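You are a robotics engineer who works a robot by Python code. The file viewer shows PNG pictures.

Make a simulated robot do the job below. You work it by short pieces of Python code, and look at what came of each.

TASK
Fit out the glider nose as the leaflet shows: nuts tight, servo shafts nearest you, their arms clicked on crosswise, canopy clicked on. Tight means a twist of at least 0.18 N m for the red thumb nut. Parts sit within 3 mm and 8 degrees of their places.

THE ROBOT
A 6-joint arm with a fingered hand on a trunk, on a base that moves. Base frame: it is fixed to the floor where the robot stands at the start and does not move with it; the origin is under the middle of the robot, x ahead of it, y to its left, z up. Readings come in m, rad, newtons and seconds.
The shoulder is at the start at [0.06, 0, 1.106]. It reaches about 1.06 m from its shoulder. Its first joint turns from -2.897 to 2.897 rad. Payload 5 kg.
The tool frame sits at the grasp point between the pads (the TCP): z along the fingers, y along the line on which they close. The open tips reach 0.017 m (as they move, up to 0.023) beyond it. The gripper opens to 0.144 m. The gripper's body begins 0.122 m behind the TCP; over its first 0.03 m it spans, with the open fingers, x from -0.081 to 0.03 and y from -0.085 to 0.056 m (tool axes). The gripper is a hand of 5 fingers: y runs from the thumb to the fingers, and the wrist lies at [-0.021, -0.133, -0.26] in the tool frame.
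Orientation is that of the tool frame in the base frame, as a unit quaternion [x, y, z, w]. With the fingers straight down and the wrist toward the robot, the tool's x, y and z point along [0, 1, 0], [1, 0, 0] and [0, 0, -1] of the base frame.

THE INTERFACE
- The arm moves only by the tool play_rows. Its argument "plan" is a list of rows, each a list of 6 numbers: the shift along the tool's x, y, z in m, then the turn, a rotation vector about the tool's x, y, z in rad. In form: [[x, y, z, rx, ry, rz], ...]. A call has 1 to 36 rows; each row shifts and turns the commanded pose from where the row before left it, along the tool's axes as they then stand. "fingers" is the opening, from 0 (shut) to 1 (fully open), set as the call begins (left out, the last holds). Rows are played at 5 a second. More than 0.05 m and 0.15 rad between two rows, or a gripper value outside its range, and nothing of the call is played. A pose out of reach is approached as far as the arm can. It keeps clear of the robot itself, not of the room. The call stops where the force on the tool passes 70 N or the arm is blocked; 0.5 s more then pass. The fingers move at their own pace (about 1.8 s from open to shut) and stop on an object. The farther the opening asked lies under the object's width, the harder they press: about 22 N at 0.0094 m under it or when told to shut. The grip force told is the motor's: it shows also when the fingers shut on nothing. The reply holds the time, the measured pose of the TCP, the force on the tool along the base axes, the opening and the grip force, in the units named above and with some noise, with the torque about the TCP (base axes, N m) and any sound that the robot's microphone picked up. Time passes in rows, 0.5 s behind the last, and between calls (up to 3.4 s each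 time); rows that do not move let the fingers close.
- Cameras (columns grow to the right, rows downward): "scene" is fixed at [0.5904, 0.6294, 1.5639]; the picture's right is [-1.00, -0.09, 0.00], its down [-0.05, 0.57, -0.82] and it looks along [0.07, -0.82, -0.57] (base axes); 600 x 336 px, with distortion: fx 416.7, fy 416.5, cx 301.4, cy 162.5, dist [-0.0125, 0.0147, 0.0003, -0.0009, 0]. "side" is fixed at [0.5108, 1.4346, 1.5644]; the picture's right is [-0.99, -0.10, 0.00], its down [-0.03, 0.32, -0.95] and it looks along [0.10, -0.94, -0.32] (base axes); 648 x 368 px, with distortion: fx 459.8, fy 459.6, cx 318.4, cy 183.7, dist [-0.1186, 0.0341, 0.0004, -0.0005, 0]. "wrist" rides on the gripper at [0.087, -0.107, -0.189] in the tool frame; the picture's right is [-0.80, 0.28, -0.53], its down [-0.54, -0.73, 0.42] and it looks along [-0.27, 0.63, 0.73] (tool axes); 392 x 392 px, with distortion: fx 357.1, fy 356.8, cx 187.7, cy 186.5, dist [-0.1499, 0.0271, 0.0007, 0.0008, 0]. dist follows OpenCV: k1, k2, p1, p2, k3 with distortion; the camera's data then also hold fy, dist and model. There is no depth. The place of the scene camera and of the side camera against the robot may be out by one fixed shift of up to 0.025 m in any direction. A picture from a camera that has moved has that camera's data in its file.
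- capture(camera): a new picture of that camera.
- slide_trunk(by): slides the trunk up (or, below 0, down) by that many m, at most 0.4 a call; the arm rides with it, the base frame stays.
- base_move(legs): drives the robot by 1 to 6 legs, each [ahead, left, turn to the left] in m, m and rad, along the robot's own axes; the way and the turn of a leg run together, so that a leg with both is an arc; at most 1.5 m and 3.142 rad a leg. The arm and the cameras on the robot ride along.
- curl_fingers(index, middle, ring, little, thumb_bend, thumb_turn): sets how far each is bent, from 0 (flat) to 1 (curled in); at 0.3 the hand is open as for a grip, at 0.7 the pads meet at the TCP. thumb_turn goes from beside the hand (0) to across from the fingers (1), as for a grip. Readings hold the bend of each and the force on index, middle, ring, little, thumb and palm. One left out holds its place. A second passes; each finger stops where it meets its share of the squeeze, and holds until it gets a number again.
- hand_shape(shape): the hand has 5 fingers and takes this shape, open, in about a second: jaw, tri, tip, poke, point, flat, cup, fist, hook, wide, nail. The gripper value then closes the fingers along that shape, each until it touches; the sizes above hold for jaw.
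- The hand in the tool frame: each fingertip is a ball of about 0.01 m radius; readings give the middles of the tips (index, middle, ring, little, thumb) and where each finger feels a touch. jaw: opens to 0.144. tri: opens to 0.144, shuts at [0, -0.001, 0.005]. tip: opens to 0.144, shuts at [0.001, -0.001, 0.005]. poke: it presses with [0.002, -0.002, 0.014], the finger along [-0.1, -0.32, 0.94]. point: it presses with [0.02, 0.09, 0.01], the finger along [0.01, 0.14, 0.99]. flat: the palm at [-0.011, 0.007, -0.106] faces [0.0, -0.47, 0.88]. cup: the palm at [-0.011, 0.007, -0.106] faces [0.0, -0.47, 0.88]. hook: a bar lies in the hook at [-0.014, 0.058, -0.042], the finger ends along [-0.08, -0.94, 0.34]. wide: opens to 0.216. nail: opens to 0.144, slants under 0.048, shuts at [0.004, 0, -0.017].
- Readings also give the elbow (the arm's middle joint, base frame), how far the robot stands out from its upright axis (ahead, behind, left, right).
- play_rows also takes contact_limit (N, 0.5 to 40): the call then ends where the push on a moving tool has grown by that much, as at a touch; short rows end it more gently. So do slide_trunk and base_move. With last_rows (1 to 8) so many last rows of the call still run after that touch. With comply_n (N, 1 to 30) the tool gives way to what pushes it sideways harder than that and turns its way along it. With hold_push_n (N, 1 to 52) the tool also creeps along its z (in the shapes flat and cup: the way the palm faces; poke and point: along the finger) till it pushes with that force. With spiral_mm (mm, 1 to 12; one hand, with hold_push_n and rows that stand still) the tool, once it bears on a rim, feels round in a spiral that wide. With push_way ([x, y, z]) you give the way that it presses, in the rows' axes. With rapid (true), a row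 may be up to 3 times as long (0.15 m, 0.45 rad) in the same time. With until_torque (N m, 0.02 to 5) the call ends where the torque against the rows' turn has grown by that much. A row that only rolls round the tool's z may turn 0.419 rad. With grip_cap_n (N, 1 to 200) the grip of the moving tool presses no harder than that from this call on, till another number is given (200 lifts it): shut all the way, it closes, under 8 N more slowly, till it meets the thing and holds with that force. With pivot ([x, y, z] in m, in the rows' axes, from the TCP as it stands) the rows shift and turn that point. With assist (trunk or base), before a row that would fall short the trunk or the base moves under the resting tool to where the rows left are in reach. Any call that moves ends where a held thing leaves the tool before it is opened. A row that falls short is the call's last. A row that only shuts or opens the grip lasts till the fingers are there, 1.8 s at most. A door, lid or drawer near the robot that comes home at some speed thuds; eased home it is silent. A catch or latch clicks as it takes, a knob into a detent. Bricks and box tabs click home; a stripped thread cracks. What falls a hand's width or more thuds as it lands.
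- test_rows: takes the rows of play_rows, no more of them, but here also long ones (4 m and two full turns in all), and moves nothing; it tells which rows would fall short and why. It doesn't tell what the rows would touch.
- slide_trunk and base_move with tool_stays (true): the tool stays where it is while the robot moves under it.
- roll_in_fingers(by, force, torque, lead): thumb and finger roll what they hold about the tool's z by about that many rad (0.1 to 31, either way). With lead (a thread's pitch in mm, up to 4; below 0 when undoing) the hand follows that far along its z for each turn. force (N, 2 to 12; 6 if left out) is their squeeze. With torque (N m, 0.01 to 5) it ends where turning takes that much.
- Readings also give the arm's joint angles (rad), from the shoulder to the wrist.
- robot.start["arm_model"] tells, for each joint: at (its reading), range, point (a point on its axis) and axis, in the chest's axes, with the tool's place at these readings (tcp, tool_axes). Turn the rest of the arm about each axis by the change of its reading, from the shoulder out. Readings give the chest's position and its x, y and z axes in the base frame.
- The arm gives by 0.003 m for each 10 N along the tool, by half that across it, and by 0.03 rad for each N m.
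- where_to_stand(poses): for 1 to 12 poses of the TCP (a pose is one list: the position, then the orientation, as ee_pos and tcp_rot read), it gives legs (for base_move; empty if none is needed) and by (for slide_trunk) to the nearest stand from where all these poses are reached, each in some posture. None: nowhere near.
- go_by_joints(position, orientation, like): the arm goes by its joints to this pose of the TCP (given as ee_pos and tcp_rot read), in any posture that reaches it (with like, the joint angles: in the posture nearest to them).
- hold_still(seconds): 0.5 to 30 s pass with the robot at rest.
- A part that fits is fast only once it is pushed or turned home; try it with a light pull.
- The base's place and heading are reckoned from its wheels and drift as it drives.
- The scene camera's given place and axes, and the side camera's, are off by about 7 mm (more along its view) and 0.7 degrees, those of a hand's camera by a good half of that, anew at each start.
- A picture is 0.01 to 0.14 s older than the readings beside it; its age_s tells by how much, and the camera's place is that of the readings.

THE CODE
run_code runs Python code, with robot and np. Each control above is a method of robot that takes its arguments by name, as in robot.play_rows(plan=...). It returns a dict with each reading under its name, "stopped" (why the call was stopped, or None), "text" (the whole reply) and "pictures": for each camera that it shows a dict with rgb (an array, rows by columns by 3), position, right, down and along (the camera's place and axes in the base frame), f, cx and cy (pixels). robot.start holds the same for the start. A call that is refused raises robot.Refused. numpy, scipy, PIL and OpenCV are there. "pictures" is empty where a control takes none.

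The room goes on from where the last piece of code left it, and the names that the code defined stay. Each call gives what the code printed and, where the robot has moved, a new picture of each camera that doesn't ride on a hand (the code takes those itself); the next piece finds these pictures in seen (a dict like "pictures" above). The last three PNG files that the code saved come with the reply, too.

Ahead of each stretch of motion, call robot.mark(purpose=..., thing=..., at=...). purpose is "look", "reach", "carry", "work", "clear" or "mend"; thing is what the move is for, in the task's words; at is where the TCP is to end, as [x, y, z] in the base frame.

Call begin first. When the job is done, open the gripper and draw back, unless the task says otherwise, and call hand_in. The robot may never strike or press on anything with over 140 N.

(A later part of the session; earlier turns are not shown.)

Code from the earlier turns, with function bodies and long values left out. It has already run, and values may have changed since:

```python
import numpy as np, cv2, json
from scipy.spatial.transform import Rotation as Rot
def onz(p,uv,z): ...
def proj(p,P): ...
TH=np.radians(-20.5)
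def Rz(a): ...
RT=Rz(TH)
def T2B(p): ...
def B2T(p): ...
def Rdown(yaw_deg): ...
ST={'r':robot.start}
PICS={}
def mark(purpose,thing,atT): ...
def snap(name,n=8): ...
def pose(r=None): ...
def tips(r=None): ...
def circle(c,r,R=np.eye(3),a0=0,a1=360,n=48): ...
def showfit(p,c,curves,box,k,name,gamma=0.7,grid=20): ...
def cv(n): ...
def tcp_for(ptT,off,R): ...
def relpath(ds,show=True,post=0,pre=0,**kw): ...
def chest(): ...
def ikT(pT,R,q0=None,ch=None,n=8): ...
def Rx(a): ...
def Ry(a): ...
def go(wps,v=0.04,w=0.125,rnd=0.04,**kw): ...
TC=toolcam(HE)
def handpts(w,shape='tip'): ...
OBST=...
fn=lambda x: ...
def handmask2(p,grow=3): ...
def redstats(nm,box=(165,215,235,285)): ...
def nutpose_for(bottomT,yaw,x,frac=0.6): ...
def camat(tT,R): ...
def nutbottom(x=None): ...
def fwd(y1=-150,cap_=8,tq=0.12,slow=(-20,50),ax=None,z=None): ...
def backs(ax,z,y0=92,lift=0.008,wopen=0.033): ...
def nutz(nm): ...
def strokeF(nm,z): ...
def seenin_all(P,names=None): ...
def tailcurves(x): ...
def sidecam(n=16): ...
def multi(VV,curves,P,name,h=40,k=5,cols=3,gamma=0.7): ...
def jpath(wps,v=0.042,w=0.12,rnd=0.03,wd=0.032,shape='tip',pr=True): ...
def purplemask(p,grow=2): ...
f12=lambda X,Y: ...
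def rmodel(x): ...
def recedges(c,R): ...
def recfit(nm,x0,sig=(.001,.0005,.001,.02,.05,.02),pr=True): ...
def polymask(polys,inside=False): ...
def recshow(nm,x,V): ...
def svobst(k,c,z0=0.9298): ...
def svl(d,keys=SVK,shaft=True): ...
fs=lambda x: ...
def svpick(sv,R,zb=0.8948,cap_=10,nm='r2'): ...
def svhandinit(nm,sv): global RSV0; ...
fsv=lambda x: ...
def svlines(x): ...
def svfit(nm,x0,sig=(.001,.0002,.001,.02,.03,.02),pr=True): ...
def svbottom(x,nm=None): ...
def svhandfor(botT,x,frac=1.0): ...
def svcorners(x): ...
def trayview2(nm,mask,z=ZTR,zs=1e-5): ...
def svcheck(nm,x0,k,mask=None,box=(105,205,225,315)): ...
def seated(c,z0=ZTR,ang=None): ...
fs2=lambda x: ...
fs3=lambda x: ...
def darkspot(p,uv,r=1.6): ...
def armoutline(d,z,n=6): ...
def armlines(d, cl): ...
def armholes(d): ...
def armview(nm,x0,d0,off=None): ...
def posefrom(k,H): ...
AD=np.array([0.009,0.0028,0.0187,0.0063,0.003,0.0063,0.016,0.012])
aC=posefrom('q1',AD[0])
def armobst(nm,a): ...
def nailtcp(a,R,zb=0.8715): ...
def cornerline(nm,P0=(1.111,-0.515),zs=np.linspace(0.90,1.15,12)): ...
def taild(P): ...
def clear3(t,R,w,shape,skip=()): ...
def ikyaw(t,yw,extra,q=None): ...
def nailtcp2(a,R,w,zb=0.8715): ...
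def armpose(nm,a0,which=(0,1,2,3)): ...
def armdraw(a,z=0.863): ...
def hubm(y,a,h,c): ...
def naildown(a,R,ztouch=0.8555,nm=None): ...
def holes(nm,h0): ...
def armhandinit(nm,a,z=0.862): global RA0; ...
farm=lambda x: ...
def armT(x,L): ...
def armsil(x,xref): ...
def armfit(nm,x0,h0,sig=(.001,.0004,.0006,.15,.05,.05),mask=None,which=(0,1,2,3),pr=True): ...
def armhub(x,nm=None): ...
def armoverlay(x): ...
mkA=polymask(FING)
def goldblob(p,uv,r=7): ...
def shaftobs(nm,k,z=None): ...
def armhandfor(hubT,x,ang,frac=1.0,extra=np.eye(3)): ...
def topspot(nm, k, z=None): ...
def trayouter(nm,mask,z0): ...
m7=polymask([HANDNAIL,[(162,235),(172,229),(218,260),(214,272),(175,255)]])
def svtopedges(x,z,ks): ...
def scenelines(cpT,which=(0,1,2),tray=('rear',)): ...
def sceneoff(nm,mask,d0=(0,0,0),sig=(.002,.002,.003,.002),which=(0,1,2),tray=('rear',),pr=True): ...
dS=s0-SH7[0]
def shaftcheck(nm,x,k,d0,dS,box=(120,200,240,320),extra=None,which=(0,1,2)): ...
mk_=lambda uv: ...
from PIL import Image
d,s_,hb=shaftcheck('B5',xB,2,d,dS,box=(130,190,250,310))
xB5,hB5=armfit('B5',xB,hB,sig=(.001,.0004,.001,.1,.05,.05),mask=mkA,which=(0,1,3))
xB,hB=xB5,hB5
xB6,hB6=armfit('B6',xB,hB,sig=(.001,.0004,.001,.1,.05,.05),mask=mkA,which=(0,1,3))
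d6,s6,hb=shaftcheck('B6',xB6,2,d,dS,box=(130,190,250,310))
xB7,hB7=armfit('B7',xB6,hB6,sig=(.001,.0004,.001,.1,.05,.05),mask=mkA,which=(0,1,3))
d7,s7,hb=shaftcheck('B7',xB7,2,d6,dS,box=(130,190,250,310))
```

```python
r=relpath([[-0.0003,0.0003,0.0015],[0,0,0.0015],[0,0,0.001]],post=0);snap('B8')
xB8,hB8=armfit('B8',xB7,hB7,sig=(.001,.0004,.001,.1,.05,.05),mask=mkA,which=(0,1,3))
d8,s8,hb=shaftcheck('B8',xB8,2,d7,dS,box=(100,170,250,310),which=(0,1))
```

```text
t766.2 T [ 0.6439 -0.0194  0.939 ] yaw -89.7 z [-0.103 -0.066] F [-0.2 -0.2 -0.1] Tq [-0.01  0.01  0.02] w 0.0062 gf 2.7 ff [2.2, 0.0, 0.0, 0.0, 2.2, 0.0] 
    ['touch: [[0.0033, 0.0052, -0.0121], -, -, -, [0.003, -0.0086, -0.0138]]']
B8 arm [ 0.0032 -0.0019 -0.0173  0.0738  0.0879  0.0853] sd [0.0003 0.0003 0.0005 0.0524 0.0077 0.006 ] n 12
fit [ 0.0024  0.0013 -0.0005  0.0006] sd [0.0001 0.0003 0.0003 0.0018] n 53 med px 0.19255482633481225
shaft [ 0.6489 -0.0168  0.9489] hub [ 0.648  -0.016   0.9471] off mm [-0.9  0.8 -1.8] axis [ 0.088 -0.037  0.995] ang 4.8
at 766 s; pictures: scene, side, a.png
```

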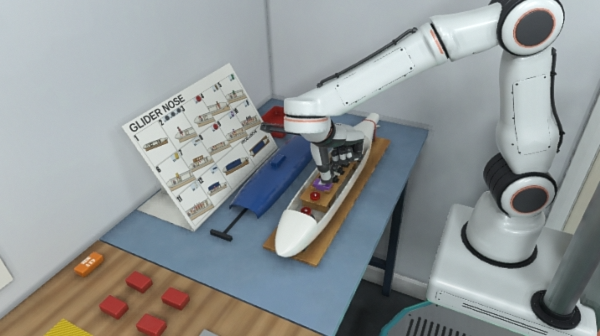

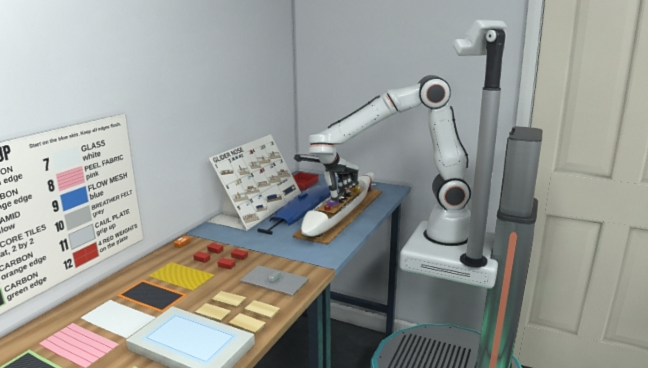

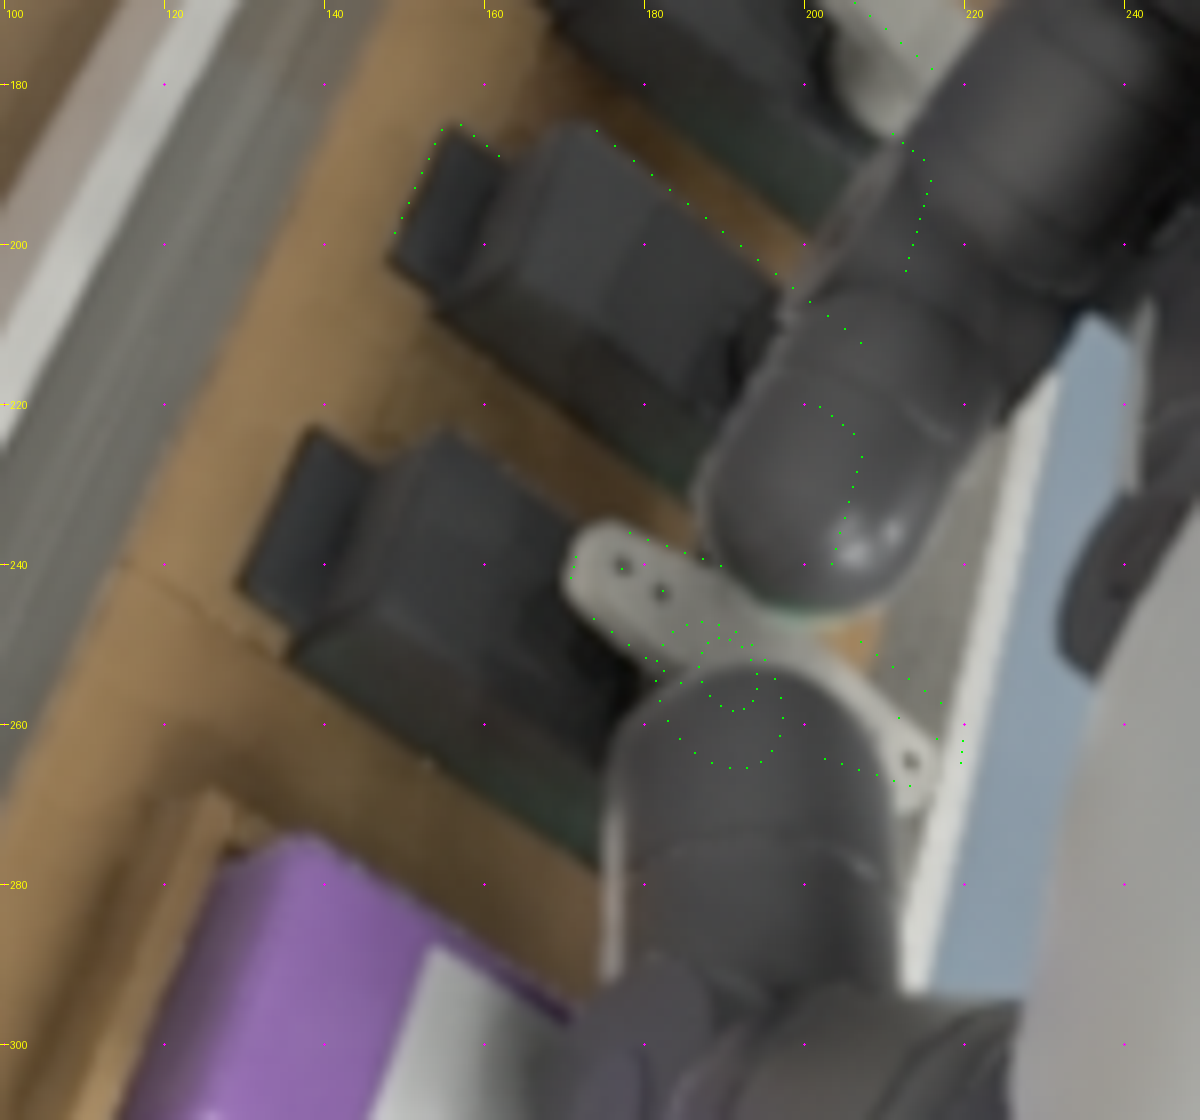

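```python
hB8=np.array([[177.2,240.2],[182,243.4],[213.2,264.6]])
xB8,hB8=armfit('B8',xB,hB8,sig=(.001,.0004,.002,.1,.05,.05),mask=mkA,which=(0,1,3))
print(armhub(xB8,'B8'),s8); print(armhub(xB7,'B7'),s7)
for nm,dd in (('B4',None),('B7',d7),('B8',d8)):
    pass
d9,m9,S9=sceneoff('B8',lambda uv:m7(uv),d8[:3],(.002,.002,.002,.004),which=(2,),tray=())
print(d9,d8)
```

```text
B8 arm [ 0.0028 -0.0021 -0.0151  0.0729 -0.0046  0.0373] sd [0.0003 0.0004 0.0006 0.0288 0.0069 0.0057] n 21
(array([ 0.6483, -0.0159,  0.9449]), array([-0.0063, -0.0395,  0.9992]), np.float64(2.0125283963671396)) [ 0.6489 -0.0168  0.9489]
(array([ 0.6485, -0.0169,  0.9438]), array([-0.0034, -0.0219,  0.9998]), np.float64(3.329700423504581)) [ 0.6488 -0.0166  0.9488]
fit [ 0.0018  0.0014 -0.0005 -0.0004] sd [0.0006 0.0011 0.0015 0.0039] n 15 med px 0.10424112920861413
[ 0.0018  0.0014 -0.0005 -0.0004] [ 0.0024  0.0013 -0.0005  0.0006]
at 766 s; pictures: none, as the robot has not moved
```

```python
p0=B2T(pose()[0]);mark('clear','servo arm',p0+[-0.006,-0.003,0.025])
r=relpath([[0,0,0.0005],[0,0,0.002],[0,0,0.005],[-0.002,-0.001,0.008],[-0.004,-0.002,0.010]],fingers=0.019/0.144);snap('B9')
d9,m9,S9=sceneoff('B9',lambda uv:m7(uv),d8[:3],(.002,.002,.0003,.004),which=(0,1,2))
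print(S9)
showfit(PICS['B9'],cv('B9'),m9(d9),(90,150,260,320),7,'a.png',gamma=0.7)
```

```text
t768.5 T [ 0.6384 -0.023   0.9636] yaw -89.7 z [-0.102 -0.065] F [ 0.3  0.5 -0.1] Tq [0.02 0.01 0.  ] w 0.0198 gf 0.1 ff [0.0, 0.1, 0.0, 0.1, 0.0, 0.1] 
fit [ 0.0019  0.0008 -0.0008  0.0079] sd [0.0001 0.0002 0.0002 0.0017] n 100 med px 0.19034997198053816
[array([ 0.6487, -0.0918,  0.9486]), array([ 0.6478, -0.0541,  0.9486]), array([ 0.6487, -0.0173,  0.9486])]
at 769 s; pictures: scene, side, a.png
```

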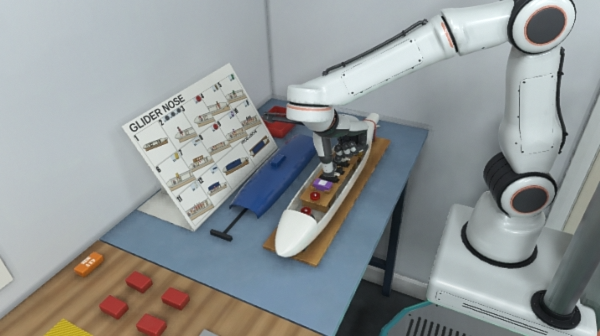

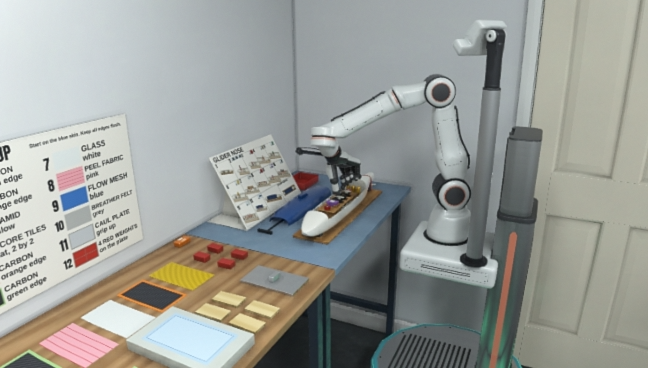

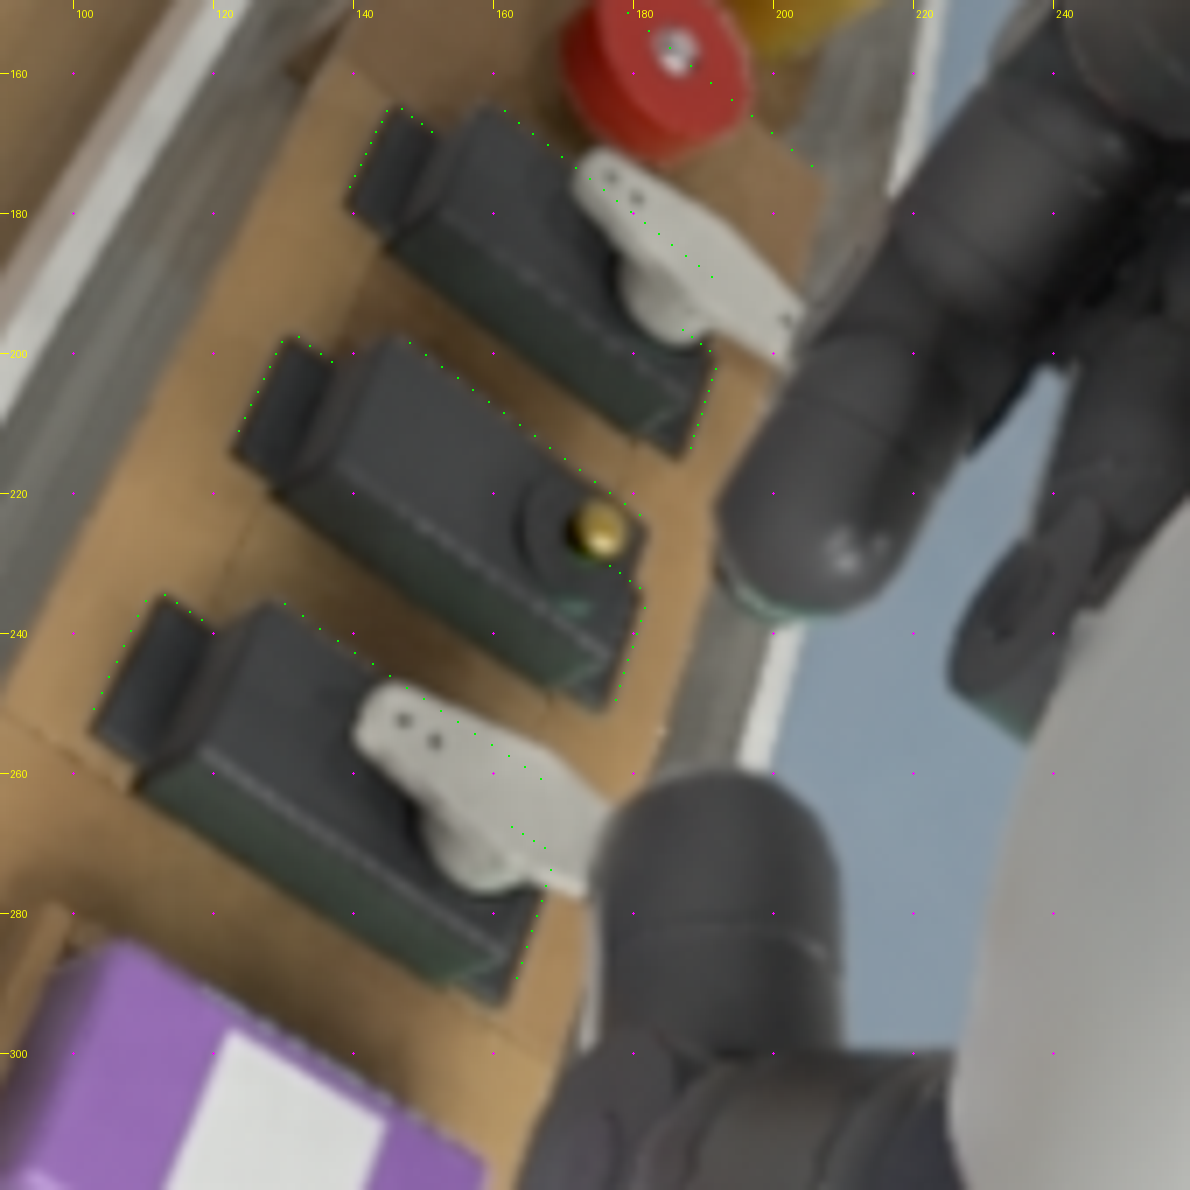

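```python
OBST['A2']=(np.array([0.6472,-0.017,0.945]),np.array([0.019,0.0063,0.0085]),0)
L=seenin_all([aC[0],aC[1],0.87]);print(L)
ims=[]
for n,x,y,dd in sorted(L,key=lambda a:a[3])[:40:5]:
    im=PICS[n]['rgbf'];im=cv2.copyMakeBorder(im,60,60,60,60,cv2.BORDER_CONSTANT)[y:y+120,x:x+120]
    im=(np.clip(im/255,0,1)**0.7*255).astype(np.uint8);im=cv2.resize(im,None,fx=3,fy=3,interpolation=cv2.INTER_CUBIC);cv2.putText(im,n,(5,20),0,0.7,(255,255,0),2);ims.append(im)
while len(ims)%4: ims.append(ims[0]*0)
Image.fromarray(np.vstack([np.hstack(ims[i:i+4]) for i in range(0,len(ims),4)])).save('a.png')
X,rad,nm=handpts(0.046,'nail')
for a_,b_,c_ in zip(X,rad,nm): print(c_,a_,b_)
```

```text
[('s1', 370, 98, 0.68), ('s2', 375, 96, 0.67), ('n6', 294, 55, 0.65), ('c1', 247, 225, 0.4), ('c2', 250, 225, 0.38), ('c3x', 246, 307, 0.45), ('d3', 196, 192, 0.5), ('d4', 200, 191, 0.5), ('d5', 208, 190, 0.5), ('d6', 176, 197, 0.53), ('j1', 46, 17, 0.37), ('j2', 47, 15, 0.37), ('j3', 45, 16, 0.36), ('j4', 44, 15, 0.36), ('j5', 47, 15, 0.37), ('j6', 45, 17, 0.37), ('j7', 48, 21, 0.37), ('j8o', 211, 75, 0.48), ('j8', 208, 79, 0.48), ('j9', 17, 15, 0.34), ('j10', 11, 47, 0.37), ('o8', 269, 35, 0.61), ('o9', 260, 30, 0.61), ('o10', 263, 24, 0.6), ('o11', 355, 203, 0.65), ('o12', 356, 203, 0.65), ('p12', 367, 186, 0.62), ('q1', 153, 200, 0.3), ('q2', 189, 190, 0.28), ('q3', 189, 188, 0.28), ('q4', 159, 197, 0.3), ('x7', 190, 58, 0.5), ('x8', 214, 70, 0.5), ('x9', 217, 68, 0.5), ('x10', 219, 66, 0.5), ('x11', 220, 67, 0.5), ('x12', 213, 72, 0.51), ('B0', 161, 62, 0.35), ('B0b', 160, 63, 0.35), ('B1', 176, 36, 0.32), ('B2', 176, 35, 0.32), ('B3', 169, 44, 0.33), ('B4', 203, 48, 0.56), ('B5', 212, 52, 0.56), ('B6', 215, 50, 0.56), ('B7', 216, 50, 0.56), ('B8', 214, 51, 0.56), ('B9', 202, 59, 0.57)]
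idx1 [ 0.002  0.033 -0.016] 0.01
idx1 [ 0.0027  0.0397 -0.02  ] 0.009833333333333335
idx1 [ 0.0033  0.0463 -0.024 ] 0.009666666666666667
idx1 [ 0.004  0.053 -0.028] 0.0095
idx2 [ 0.004  0.053 -0.028] 0.0095
idx2 [ 0.005   0.0581 -0.036 ] 0.009833333333333335
idx2 [ 0.006   0.0633 -0.044 ] 0.010166666666666668
idx2 [ 0.007   0.0684 -0.052 ] 0.0105
idx3 [ 0.007   0.0684 -0.052 ] 0.0105
idx3 [ 0.0083  0.0606 -0.0653] 0.011333333333333334
idx3 [ 0.0097  0.0528 -0.0787] 0.012166666666666666
idx3 [ 0.011  0.045 -0.092] 0.013
th1 [ 0.003 -0.033 -0.018] 0.01
th1 [ 0.003  -0.0433 -0.0207] 0.010666666666666668
th1 [ 0.003  -0.0537 -0.0233] 0.011333333333333334
th1 [ 0.003 -0.064 -0.026] 0.012
th2 [ 0.003 -0.064 -0.026] 0.012
th2 [ 0.003  -0.0647 -0.0393] 0.012666666666666668
th2 [ 0.003  -0.0654 -0.0527] 0.013333333333333332
th2 [ 0.003  -0.0661 -0.066 ] 0.014
th3 [ 0.003  -0.0661 -0.066 ] 0.016
th3 [ 0.0037 -0.0541 -0.0823] 0.019333333333333334
th3 [ 0.0043 -0.042  -0.0987] 0.02266666666666667
th3 [ 0.005 -0.03  -0.115] 0.026
curl [-0.015  0.047 -0.042] 0.0105
curl [-0.015   0.035  -0.0417] 0.0105
curl [-0.015   0.023  -0.0413] 0.0105
curl [-0.015  0.011 -0.041] 0.0105
curlP [-0.015  0.047 -0.042] 0.0105
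curlP [-0.016   0.0463 -0.0587] 0.011333333333333334
curlP [-0.017   0.0457 -0.0753] 0.012166666666666666
curlP [-0.018  0.045 -0.092] 0.013
curlT [-0.015  0.011 -0.041] 0.01
curlT [-0.015   0.0025 -0.054 ] 0.01
curlT [-0.015 -0.006 -0.067] 0.01
curl [-0.038  0.047 -0.05 ] 0.0105
curl [-0.038   0.035  -0.0497] 0.0105
curl [-0.038   0.023  -0.0493] 0.0105
curl [-0.038  0.011 -0.049] 0.0105
curlP [-0.038  0.047 -0.05 ] 0.0105
curlP [-0.039   0.0463 -0.0653] 0.011333333333333334
curlP [-0.04    0.0457 -0.0807] 0.012166666666666666
curlP [-0.041  0.045 -0.096] 0.013
curlT [-0.038  0.011 -0.049] 0.01
curlT [-0.038   0.0025 -0.062 ] 0.01
curlT [-0.038 -0.006 -0.075] 0.01
curl [-0.059  0.047 -0.064] 0.0105
curl [-0.059   0.035  -0.0637] 0.0105
curl [-0.059   0.023  -0.0633] 0.0105
curl [-0.059  0.011 -0.063] 0.0105
curlP [-0.059  0.047 -0.064] 0.0105
curlP [-0.06    0.0463 -0.077 ] 0.011333333333333334
curlP [-0.061   0.0457 -0.09  ] 0.012166666666666666
curlP [-0.062  0.045 -0.103] 0.013
curlT [-0.059  0.011 -0.063] 0.01
curlT [-0.059   0.0025 -0.076 ] 0.01
curlT [-0.059 -0.006 -0.089] 0.01
palm [-0.064  0.035 -0.102] 0.018
palm [-0.0614  0.016  -0.1146] 0.0188
palm [-0.0587 -0.003  -0.1272] 0.0196
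palm [-0.0561 -0.022  -0.1398] 0.0204
palm [-0.0534 -0.041  -0.1524] 0.0212
palm [-0.0508 -0.06   -0.165 ] 0.022
palm [-0.04   0.035 -0.102] 0.018
palm [-0.0388  0.016  -0.1146] 0.0188
palm [-0.0376 -0.003  -0.1272] 0.0196
palm [-0.0364 -0.022  -0.1398] 0.0204
palm [-0.0352 -0.041  -0.1524] 0.0212
palm [-0.034 -0.06  -0.165] 0.022
palm [-0.015  0.035 -0.102] 0.018
palm [-0.0153  0.016  -0.1146] 0.0188
palm [-0.0156 -0.003  -0.1272] 0.0196
palm [-0.0159 -0.022  -0.1398] 0.0204
palm [-0.0162 -0.041  -0.1524] 0.0212
palm [-0.0165 -0.06   -0.165 ] 0.022
palm [ 0.012  0.035 -0.102] 0.018
palm [ 0.0101  0.016  -0.1146] 0.0188
palm [ 0.0082 -0.003  -0.1272] 0.0196
palm [ 0.0062 -0.022  -0.1398] 0.0204
palm [ 0.0043 -0.041  -0.1524] 0.0212
palm [ 0.0024 -0.06   -0.165 ] 0.022
flange [-0.021 -0.075 -0.183] 0.04
flange [-0.021  -0.0925 -0.2065] 0.045
flange [-0.021 -0.11  -0.23 ] 0.05
wrist [-0.021 -0.133 -0.26 ] 0.09
cam [ 0.095 -0.12  -0.2  ] 0.025
cam [ 0.07   -0.1117 -0.2017] 0.021666666666666667
cam [ 0.045  -0.1033 -0.2033] 0.018333333333333333
cam [ 0.02  -0.095 -0.205] 0.015
at 769 s; pictures: a.png
```

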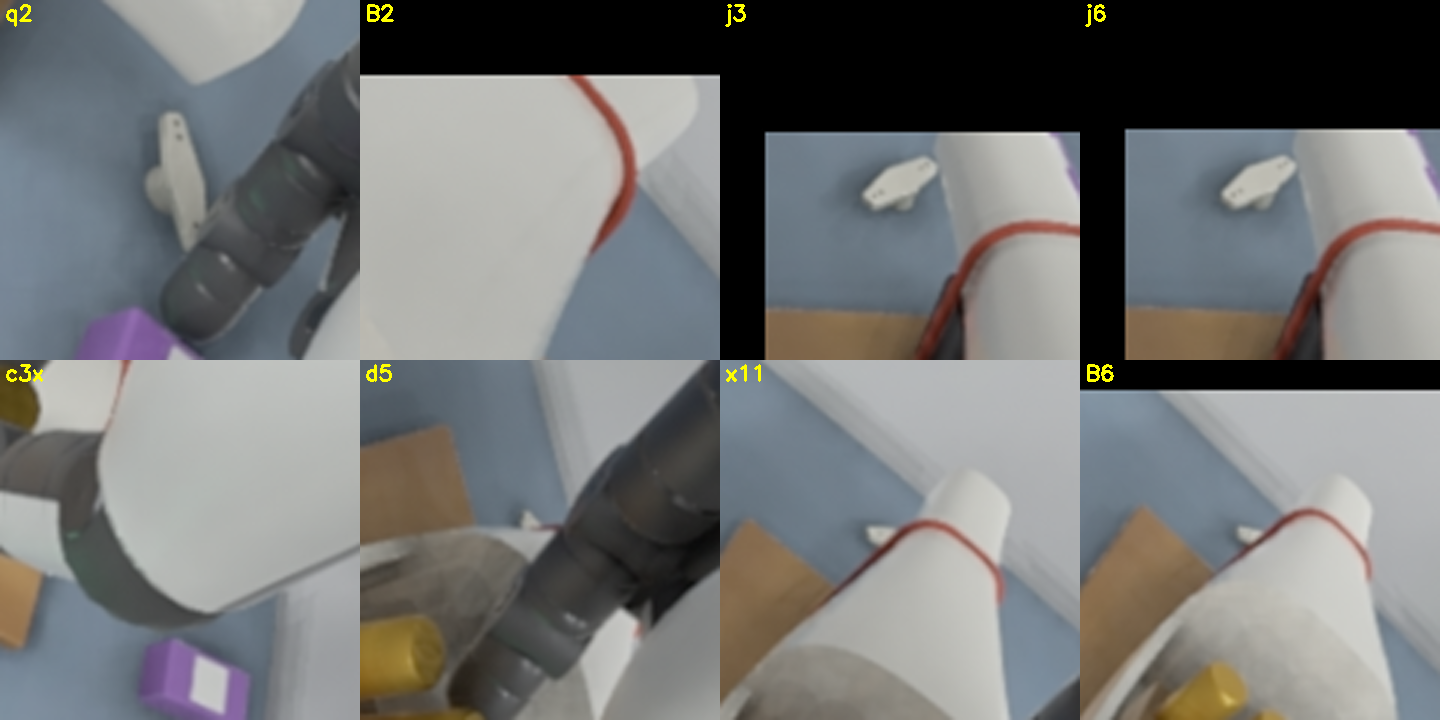

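```python
def midtip(w,shape):
    X,rad,nm=handpts(w,shape);nm=list(nm);return (X[0]+X[nm.index('th1')])/2
def gC(yaw,ln,w,shape,a=aC,zb=0.8715):
    R=Rdown(yaw)@Rx(-0.03 if shape=='nail' else 0)@Ry(-ln);return tcp_for([a[0],a[1],zb],midtip(w,shape),R),R
for shape in ('nail','tip'):
  for yaw,w in [(-150,.046),(-145,.046),(-140,.046),(-135,.046),(-130,.046),(-50,.022),(-40,.022),(-30,.024),(-20,.026),(-10,.028),(0,.03),(10,.034),(20,.04),(30,.046),(40,.046)]:
    res=[]
    for ln in np.arange(-0.4,0.85,0.05):
        t,R=gC(yaw,ln,w,shape);cl=clear3(t,R,w,shape,skip=('armC',));res.append((cl[0][0],round(ln,2),cl[:3]))
    res.sort(key=lambda a:-a[0]);print(shape,yaw,res[0])
```

```text
nail -150 (-1, np.float64(0.3), [(-1, 'wallR', 'cam'), (0, 'tail', 'curl'), (25, 'board', 'th1')])
nail -145 (3, np.float64(0.35), [(3, 'tail', 'curl'), (9, 'wallR', 'cam'), (21, 'board', 'th1')])
nail -140 (8, np.float64(0.5), [(8, 'tail', 'curl'), (8, 'wallR', 'palm'), (17, 'board', 'th1')])
nail -135 (9, np.float64(0.45), [(9, 'tail', 'curlT'), (12, 'wallR', 'palm'), (13, 'board', 'th1')])
nail -130 (9, np.float64(0.45), [(9, 'board', 'th1'), (10, 'tail', 'curlT'), (10, 'wallR', 'idx2')])
nail -50 (-5, np.float64(-0.05), [(-5, 'tail', 'th3'), (-5, 'wallR', 'curlP'), (15, 'board', 'th1')])
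nail -40 (-3, np.float64(0.05), [(-3, 'tail', 'th3'), (-1, 'wallR', 'palm'), (21, 'board', 'th1')])
nail -30 (-1, np.float64(0.1), [(-1, 'tail', 'th3'), (1, 'wallR', 'palm'), (24, 'table', 'curl')])
nail -20 (2, np.float64(0.1), [(2, 'wallR', 'palm'), (4, 'tail', 'th3'), (24, 'table', 'curl')])
nail -10 (7, np.float64(0.15), [(7, 'tail', 'th3'), (9, 'wallR', 'palm'), (25, 'table', 'curl')])
nail 0 (10, np.float64(0.2), [(10, 'tail', 'th3'), (19, 'wallR', 'palm'), (25, 'table', 'curl')])
nail 10 (7, np.float64(0.25), [(7, 'tail', 'palm'), (7, 'wallR', 'wrist'), (25, 'hoodR2', 'palm')])
nail 20 (-2, np.float64(0.35), [(-2, 'tail', 'palm'), (5, 'wallR', 'wrist'), (13, 'hoodR2', 'palm')])
nail 30 (-12, np.float64(0.4), [(-12, 'wallR', 'wrist'), (-10, 'tail', 'palm'), (7, 'hoodR2', 'palm')])
nail 40 (-21, np.float64(0.5), [(-21, 'wallR', 'wrist'), (-18, 'tail', 'palm'), (1, 'hoodR2', 'palm')])
tip -150 (4, np.float64(0.2), [(4, 'wallR', 'cam'), (5, 'tail', 'curlT'), (34, 'hoodR2', 'curlT')])
tip -145 (9, np.float64(0.25), [(9, 'tail', 'curlT'), (12, 'wallR', 'cam'), (37, 'board', 'th1')])
tip -140 (12, np.float64(0.3), [(12, 'wallR', 'palm'), (13, 'tail', 'curlT'), (34, 'board', 'th1')])
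tip -135 (12, np.float64(0.25), [(12, 'tail', 'curlT'), (15, 'wallR', 'palm'), (32, 'board', 'th1')])
tip -130 (13, np.float64(0.25), [(13, 'tail', 'curlT'), (15, 'wallR', 'idx3'), (29, 'board', 'th1')])
tip -50 (-8, np.float64(-0.05), [(-8, 'tail', 'th2'), (-6, 'wallR', 'curlP'), (27, 'hoodR2', 'th3')])
tip -40 (-5, np.float64(-0.0), [(-5, 'wallR', 'palm'), (-3, 'tail', 'th2'), (30, 'hoodR2', 'th3')])
tip -30 (-1, np.float64(0.05), [(-1, 'wallR', 'palm'), (2, 'tail', 'th2'), (32, 'hoodR2', 'th3')])
tip -20 (5, np.float64(0.1), [(5, 'wallR', 'palm'), (6, 'tail', 'th3'), (33, 'hoodR2', 'th3')])
tip -10 (10, np.float64(0.15), [(10, 'tail', 'th3'), (14, 'wallR', 'palm'), (33, 'hoodR2', 'th3')])
tip 0 (14, np.float64(0.15), [(14, 'wallR', 'wrist'), (15, 'tail', 'th3'), (38, 'hoodR2', 'palm')])
tip 10 (16, np.float64(0.25), [(16, 'wallR', 'wrist'), (17, 'tail', 'th3'), (21, 'hoodR2', 'palm')])
tip 20 (8, np.float64(0.35), [(8, 'hoodR2', 'palm'), (11, 'tail', 'idx3'), (16, 'wallR', 'wrist')])
tip 30 (0, np.float64(0.4), [(0, 'tail', 'idx3'), (1, 'hoodR2', 'palm'), (1, 'wallR', 'wrist')])
tip 40 (-14, np.float64(0.5), [(-14, 'tail', 'idx3'), (-8, 'hoodR2', 'palm'), (-8, 'wallR', 'wrist')])
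at 769 s; pictures: none, as the robot has not moved
```

```python
c0,C0=chest()
def chain(poses,dz,q=None,pr=True):
    ch=(c0+[0,0,dz],C0);out=[]
    for nm,p,R in poses:
        q,ok,sv=ikT(p,R,q,ch=ch,n=20);out.append(q)
        if pr: print('  ',nm,q[[0,1,3,4,5,6]].round(2),ok,round(sv,3))
    return out
tC,RC=gC(-137,0.45,0.046,'nail');print(tC,clear3(tC,RC,0.046,'nail',skip=('armC',))[:4])
S1=np.array([0.6459,-0.0552,0.9488])
def gS(yaw,ln=0.45,w=0.036): return gC(yaw,ln,w,'nail',a=S1,zb=0.9485-0.004+0.0097)
for dz in (0,0.05,0.1):
    print('dz',dz)
    qs=chain([('mid',[0.66,-0.25,1.02],Rdown(-115)@Ry(-0.3)),('Cup',tC+[0.02,-0.005,.10],RC),('C',tC,RC),('Cup',tC+[0.02,-0.005,.13],RC)],dz)
    chain([('m',[0.66,-0.25,1.0],Rdown(-70)@Ry(-0.45)),('m2',[0.66,-0.12,0.98],Rdown(-20)@Ry(-0.45)),('S1 y0',*gS(0))],dz,qs[-1])
    chain([('m',[0.66,-0.25,1.0],Rdown(-160)@Ry(-0.45)),('S1 y180',*gS(-180))],dz,qs[-1])
for y in (0,-180):
    t,R=gS(y);print(y,t,clear3(t,R,0.036,'nail')[:5],clear3(t,R,0.046,'nail')[:5])
```

```text
[ 0.6538 -0.4213  0.8573] [(9, 'tail', 'curl'), (11, 'wallR', 'palm'), (14, 'board', 'th1'), (28, 'table', 'curl')]
dz 0
   mid [ 0.18  0.3   1.56 -1.29  2.13  1.03] True 0.096
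   Cup [ 0.52  0.85  0.9  -1.61  2.58  0.61] True 0.041
   C [ 0.52  0.85  1.14 -1.29  2.18  1.02] True 0.069
   Cup [ 0.52  0.84  0.84 -1.75  2.73  0.45] True 0.03
   m [ 0.08  0.13  1.86 -1.26  1.59  0.78] True 0.124
   m2 [-0.2  -0.22  2.27 -1.18  1.03  0.64] True 0.107
   S1 y0 [-0.29 -0.32  2.48 -1.22  0.74  0.71] True 0.075
   m [ 0.24  0.41  1.41 -1.35  2.86 -3.  ] False 0
   S1 y180 [ 0.09  0.36  1.65 -0.59  2.38 -3.  ] False 0
dz 0.05
   mid [ 0.18  0.34  1.63 -1.21  1.98  1.17] True 0.103
   Cup [ 0.52  0.88  0.97 -1.45  2.4   0.81] True 0.052
   C [ 0.52  0.92  1.16 -1.22  2.07  1.13] True 0.072
   Cup [ 0.52  0.86  0.93 -1.54  2.5   0.7 ] True 0.046
   m [ 0.08  0.18  1.93 -1.25  1.49  0.91] True 0.126
   m2 [-0.2  -0.14  2.34 -1.26  0.94  0.82] True 0.1
   S1 y0 [-0.29 -0.22  2.54 -1.42  0.66  0.99] True 0.068
   m [ 0.39  0.61  1.3  -1.24  2.62  1.17] True 0.053
   S1 y180 [ 0.15  0.48  1.67 -0.51  2.17  2.02] True 0.099
dz 0.1
   mid [ 0.18  0.39  1.69 -1.14  1.85  1.29] True 0.108
   Cup [ 0.52  0.92  1.02 -1.34  2.26  0.95] True 0.059
   C [ 0.52  0.99  1.16 -1.17  1.98  1.21] True 0.074
   Cup [ 0.52  0.89  0.99 -1.4   2.34  0.87] True 0.055
   m [ 0.08  0.25  1.98 -1.24  1.39  1.04] True 0.126
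   m2 [-0.19 -0.05  2.39 -1.36  0.85  1.03] True 0.092
   S1 y0 [-0.29 -0.09  2.57 -1.68  0.62  1.32] False 0
   m [ 0.39  0.66  1.36 -1.07  2.41  1.35] True 0.07
   S1 y180 [ 0.15  0.55  1.7  -0.43  2.02  2.08] True 0.105
0 [ 0.6463 -0.0648  0.94  ] [(2, 'S1', 'idx1'), (15, 'S1s', 'idx1'), (15, 'rimN', 'th1'), (21, 'S0', 'idx1'), (21, 'S2', 'idx1')] [(3, 'S1', 'idx1'), (14, 'rimN', 'th1'), (20, 'S1s', 'idx1'), (21, 'S0', 'idx1'), (21, 'S2', 'idx1')]
-180 [ 0.6455 -0.0456  0.94  ] [(2, 'S1', 'th1'), (15, 'S1s', 'th1'), (16, 'rimN', 'idx1'), (18, 'rimF', 'th1'), (21, 'S0', 'th1')] [(2, 'S1', 'th1'), (15, 'rimN', 'idx1'), (17, 'rimF', 'th1'), (20, 'S1s', 'th1'), (21, 'S0', 'th1')]
at 769 s; pictures: none, as the robot has not moved
```

```python
def wallcl(t,R,w,shape):
    X,rad,nm=handpts(w,shape);P=np.array(t)+(X@R.T)@RT;d=P[:,1]-rad+0.513;o={}
    for n_,d_ in zip(nm,d): o[n_]=min(o.get(n_,9),d_)
    return sorted([(round(v*1000),k) for k,v in o.items()])[:5]
print(wallcl(tC,RC,0.046,'nail'))
for h in (0,0.01,0.02,0.03,0.045,0.06,0.08,0.1):
    best=[]
    for du in np.arange(-0.01,0.041,0.005):
        for dv in np.arange(-0.01,0.021,0.002):
            if np.hypot(du,dv)>h*0.6+1e-6: continue
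            cl=clear3(tC+[du,dv,h],RC,0.046,'nail',skip=('armC',));best.append((cl[0][0],round(du,3),round(dv,3),cl[:2]))
    best.sort(key=lambda a:-a[0]);print(h,best[0],'| straight',clear3(tC+[0,0,h],RC,0.046,'nail',skip=('armC',))[:2])
    c_=T2B(tC+[best[0][1],best[0][2],h]);Pt=(np.array([T2B([aC[0],aC[1],0.8717]),T2B([0.656,-0.395,0.9405])])-c_)@RC;print('   px',proj(TC,Pt).round())
```

```text
[(11, 'palm'), (13, 'idx3'), (14, 'idx2'), (25, 'cam'), (28, 'wrist')]
0 (9, np.float64(0.0), np.float64(0.0), [(9, 'tail', 'curl'), (11, 'wallR', 'palm')]) | straight [(9, 'tail', 'curl'), (11, 'wallR', 'palm')]
   px [[199. 250.]
 [316. 295.]]
0.01 (11, np.float64(-0.005), np.float64(0.0), [(11, 'wallR', 'palm'), (12, 'tail', 'curlT')]) | straight [(11, 'tail', 'curlT'), (11, 'wallR', 'palm')]
   px [[182. 252.]
 [297. 298.]]
0.02 (13, np.float64(-0.01), np.float64(0.002), [(13, 'tail', 'th1'), (13, 'wallR', 'palm')]) | straight [(11, 'wallR', 'palm'), (13, 'tail', 'curl')]
   px [[165. 252.]
 [277. 298.]]
0.03 (13, np.float64(0.005), np.float64(0.002), [(13, 'tail', 'curl'), (13, 'wallR', 'palm')]) | straight [(11, 'wallR', 'palm'), (13, 'tail', 'th1')]
   px [[165. 248.]
 [269. 290.]]
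0.045 (17, np.float64(0.015), np.float64(0.006), [(17, 'wallR', 'palm'), (18, 'tail', 'curl')]) | straight [(7, 'tail', 'th1'), (11, 'wallR', 'palm')]
   px [[156. 242.]
 [251. 280.]]
0.06 (25, np.float64(0.03), np.float64(0.014), [(25, 'tail', 'curl'), (25, 'wallR', 'palm')]) | straight [(8, 'tail', 'th1'), (11, 'wallR', 'palm')]
   px [[150. 230.]
 [238. 264.]]
0.08 (29, np.float64(0.02), np.float64(0.018), [(29, 'tail', 'idx1'), (29, 'wallR', 'palm')]) | straight [(11, 'wallR', 'palm'), (16, 'tail', 'th1')]
   px [[123. 229.]
 [206. 264.]]
0.1 (31, np.float64(0.015), np.float64(0.02), [(31, 'wallR', 'palm'), (32, 'hoodR2', 'th1')]) | straight [(11, 'wallR', 'palm'), (31, 'tail', 'th1')]
   px [[101. 230.]
 [179. 264.]]
at 769 s; pictures: none, as the robot has not moved
```

```python
p0=B2T(pose()[0])
wps=[(p0+[0.005,-0.03,0.025],Rdown(-94)@Rx(-0.03)@Ry(-0.13)),([0.67,-0.22,1.0],Rdown(-115)@Rx(-0.03)@Ry(-0.28)),([0.685,-0.35,0.98],Rdown(-134)@Rx(-0.03)@Ry(-0.42)),(tC+[0.03,0.018,0.075],RC),(tC+[0.03,0.014,0.06],RC)]
jpath(wps,v=0.036,w=0.1,rnd=0.03,wd=0.046,shape='nail')
```

```text
[ 0.641  -0.0386  0.9766] -92 [-0.36  0.08  1.95 -1.18  1.85  1.49] 0.06 [(29, 'A2', 'th1'), (33, 'A0', 'idx1')]
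[ 0.6463 -0.071   0.9892] -96 [-0.26  0.09  1.89 -1.18  1.9   1.41] 0.1 [(42, 'A0', 'idx1'), (44, 'A2', 'th1')]
[ 0.652  -0.107   0.9923] -101 [-0.16  0.13  1.84 -1.19  1.94  1.35] 0.1 [(46, 'A0', 'th1'), (53, 'S0s', 'th1')]
[ 0.6577 -0.1425  0.9947] -105 [-0.07  0.18  1.77 -1.21  1.98  1.29] 0.09 [(49, 'A0', 'th1'), (54, 'hoodR1', 'idx1')]
[ 0.6634 -0.1788  0.9972] -110 [ 0.02  0.24  1.69 -1.24  2.04  1.22] 0.09 [(45, 'hoodR1', 'idx1'), (63, 'A0', 'th1')]
[ 0.669  -0.215   0.9985] -114 [ 0.1   0.31  1.6  -1.27  2.1   1.15] 0.09 [(46, 'hoodR1', 'idx1'), (59, 'hoodR2', 'idx1')]
[ 0.6736 -0.2513  0.9952] -120 [ 0.19  0.4   1.49 -1.3   2.18  1.08] 0.11 [(43, 'hoodR1', 'th1'), (48, 'hoodR2', 'idx1')]
[ 0.6778 -0.2875  0.9896] -125 [ 0.27  0.49  1.37 -1.35  2.27  0.99] 0.12 [(37, 'hoodR1', 'th1'), (42, 'hoodR2', 'idx1')]
[ 0.6819 -0.323   0.9841] -130 [ 0.34  0.6   1.23 -1.43  2.4   0.88] 0.15 [(36, 'hoodR2', 'idx1'), (38, 'hoodR1', 'th1')]
[ 0.6844 -0.3562  0.9719] -134 [ 0.4   0.71  1.09 -1.5   2.5   0.78] 0.13 [(33, 'hoodR2', 'th1'), (36, 'tail', 'idx1')]
[ 0.6842 -0.3844  0.9491] -136 [ 0.45  0.79  1.01 -1.51  2.51  0.75] 0.08 [(17, 'tail', 'idx1'), (25, 'hoodR2', 'th1')]
[ 0.6839 -0.4028  0.9294] -137 [ 0.48  0.85  0.96 -1.51  2.49  0.75] 0.06 [(23, 'tail', 'idx1'), (30, 'wallR', 'palm')]
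[ 0.6838 -0.4073  0.9173] -137 [ 0.48  0.87  0.96 -1.48  2.46  0.78] 0.03 [(17, 'tail', 'curl'), (25, 'wallR', 'palm')]
max dq 0.15 min q2 0.08 [(17, 'tail', 'idx1'), (25, 'hoodR2', 'th1'), (25, 'wallR', 'palm'), (29, 'A2', 'th1'), (33, 'A0', 'idx1')] (True, 'every row is in reach\n')
at 769 s; pictures: scene, side
```

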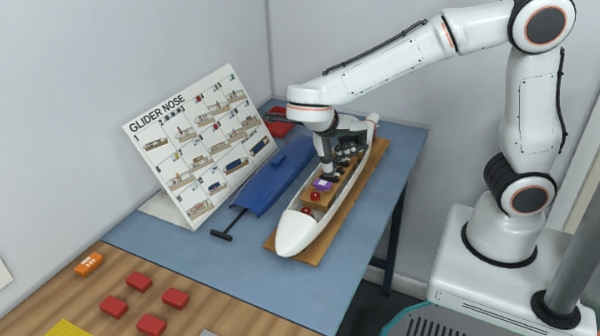

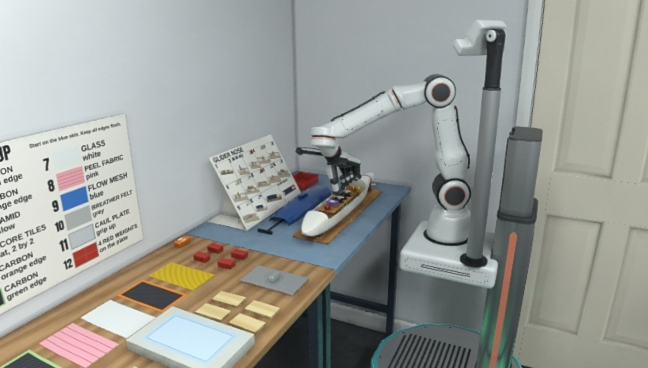

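```python
AM=robot.start['arm_model']
def jointsT(q):
    c,C=chest();T=np.eye(4);out=[]
    for i in range(7):
        p=np.array(AM['point'][i]);a=np.array(AM['axis'][i]);out.append(B2T(c+C@(T[:3,:3]@p+T[:3,3])))
        if np.linalg.norm(a)>0:
            R=Rot.from_rotvec(a/np.linalg.norm(a)*(q[i]-AM['at'][i])).as_matrix();M=np.eye(4);M[:3,:3]=R;M[:3,3]=p-R@p;T=T@M
    return np.array(out)
q=chain([('mid',[0.66,-0.25,1.02],Rdown(-115)@Ry(-0.3)),('Cup',tC+[0.02,-0.005,.10],RC),('C',tC,RC)],0,pr=False)[-1]
print(jointsT(q))
```

```text
[[ 0.2301 -0.0519  0.8557]
 [ 0.2301 -0.052   1.0274]
 [ 0.2993 -0.0921  1.097 ]
 [ 0.4833 -0.1987  1.2299]
 [ 0.6007 -0.2668  1.2115]
 [ 0.8207 -0.3943  1.0967]
 [ 0.7722 -0.4062  1.0477]]
at 769 s; pictures: none, as the robot has not moved
```

```python
mark('reach','servo arm',tC)
r=go(wps,v=0.036,w=0.1,rnd=0.03,fingers=0.046/0.144);tips();snap('C0')
c=cv('C0')
tl=[circle(T2B([0.656,-0.395,0.9235]),0.017,RT@Rx(np.pi/2) if False else Rz(TH)@Rx(np.pi/2),n=40)]
wl=[np.array([T2B([u,-0.513,0.863]) for u in np.arange(0.5,0.9,0.005)])]
showfit(PICS['C0'],c,armdraw(aC)+tl+wl,(0,0,392,392),3,'a.png',gamma=0.8,grid=40)
```

```text
t772.3 T [ 0.685  -0.4043  0.9175] yaw -136.9 z [-0.319  0.301] F [0.2 0.3 0.4] Tq [ 0.01  0.   -0.01] w 0.0436 gf 0.1 ff [0.0, 0.0, 0.0, 0.0, 0.1, 0.0] 
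tips [0.0014, 0.0338, -0.0162] [0.0019, -0.0352, -0.0175] mid [-0.012, -0.0061, -0.0672]
at 772 s; pictures: scene, side, a.png
```

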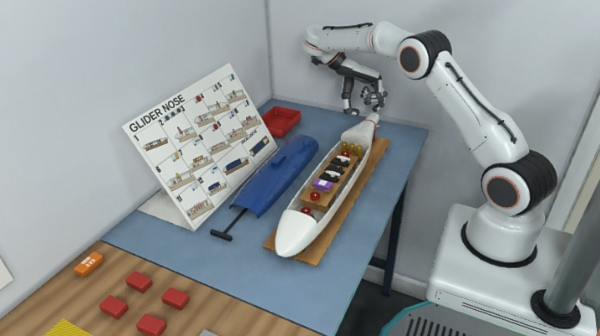

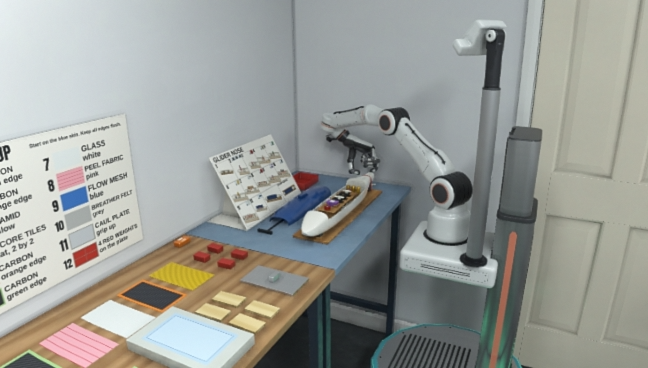

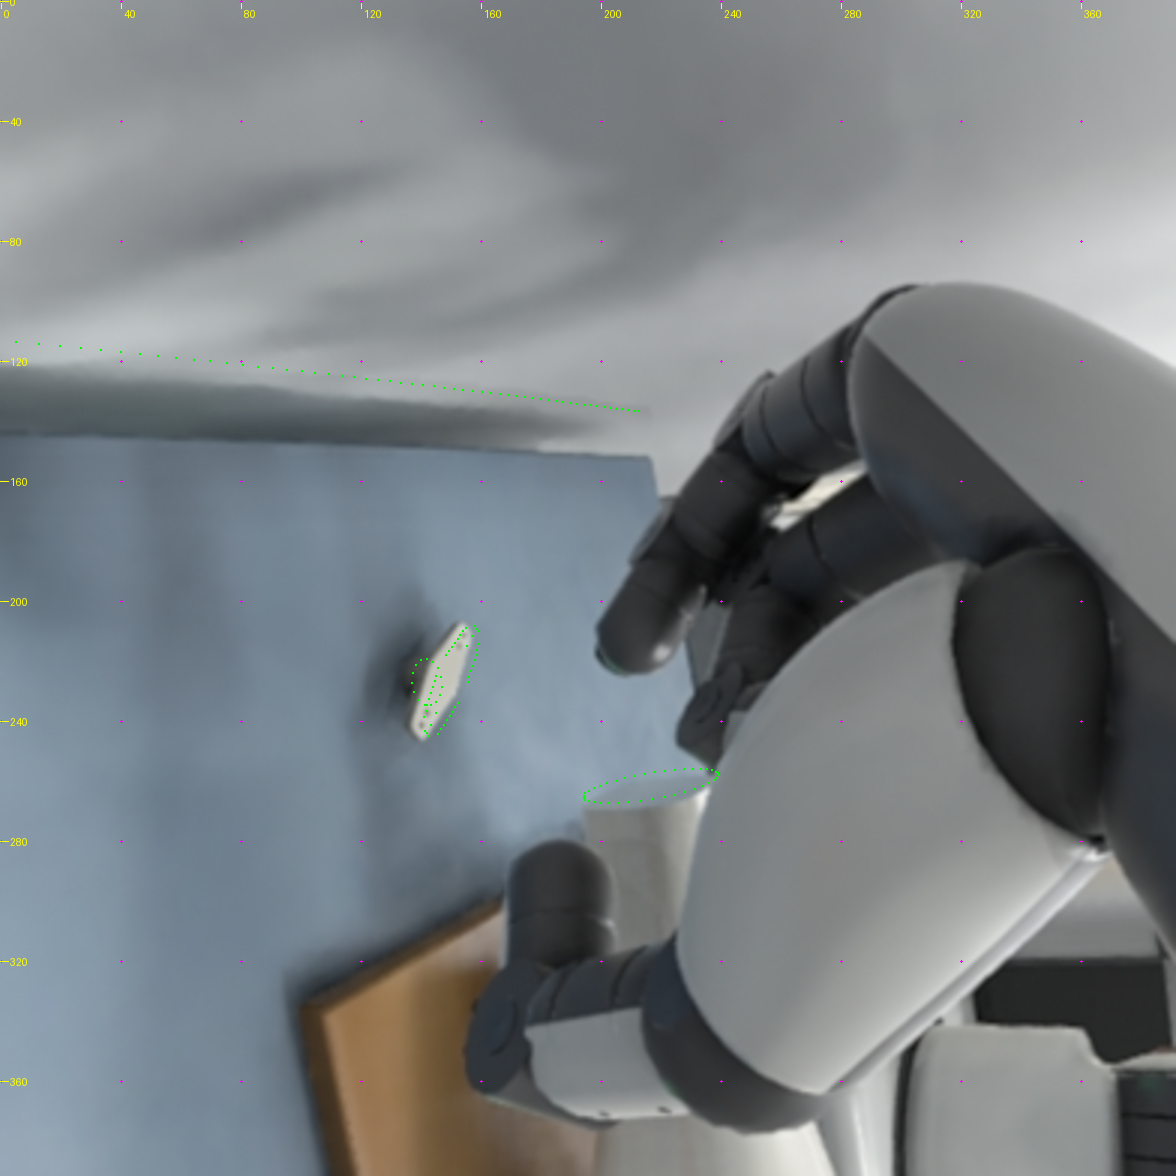

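```python
aC1=armpose('C0',aC)
showfit(PICS['C0'],c,armdraw(aC1)+tl,(110,190,250,290),8,'a.png',gamma=0.8)
print([B2T(onz(c,q_,0.863)) for q_ in ([20,145],[200,151])])
```

```text
C0 arm [ 0.6644 -0.4288  0.6934] 39.7 res 0.11
[array([ 0.7624, -0.4939,  0.863 ]), array([ 0.5384, -0.4943,  0.863 ])]
at 772 s; pictures: a.png
```

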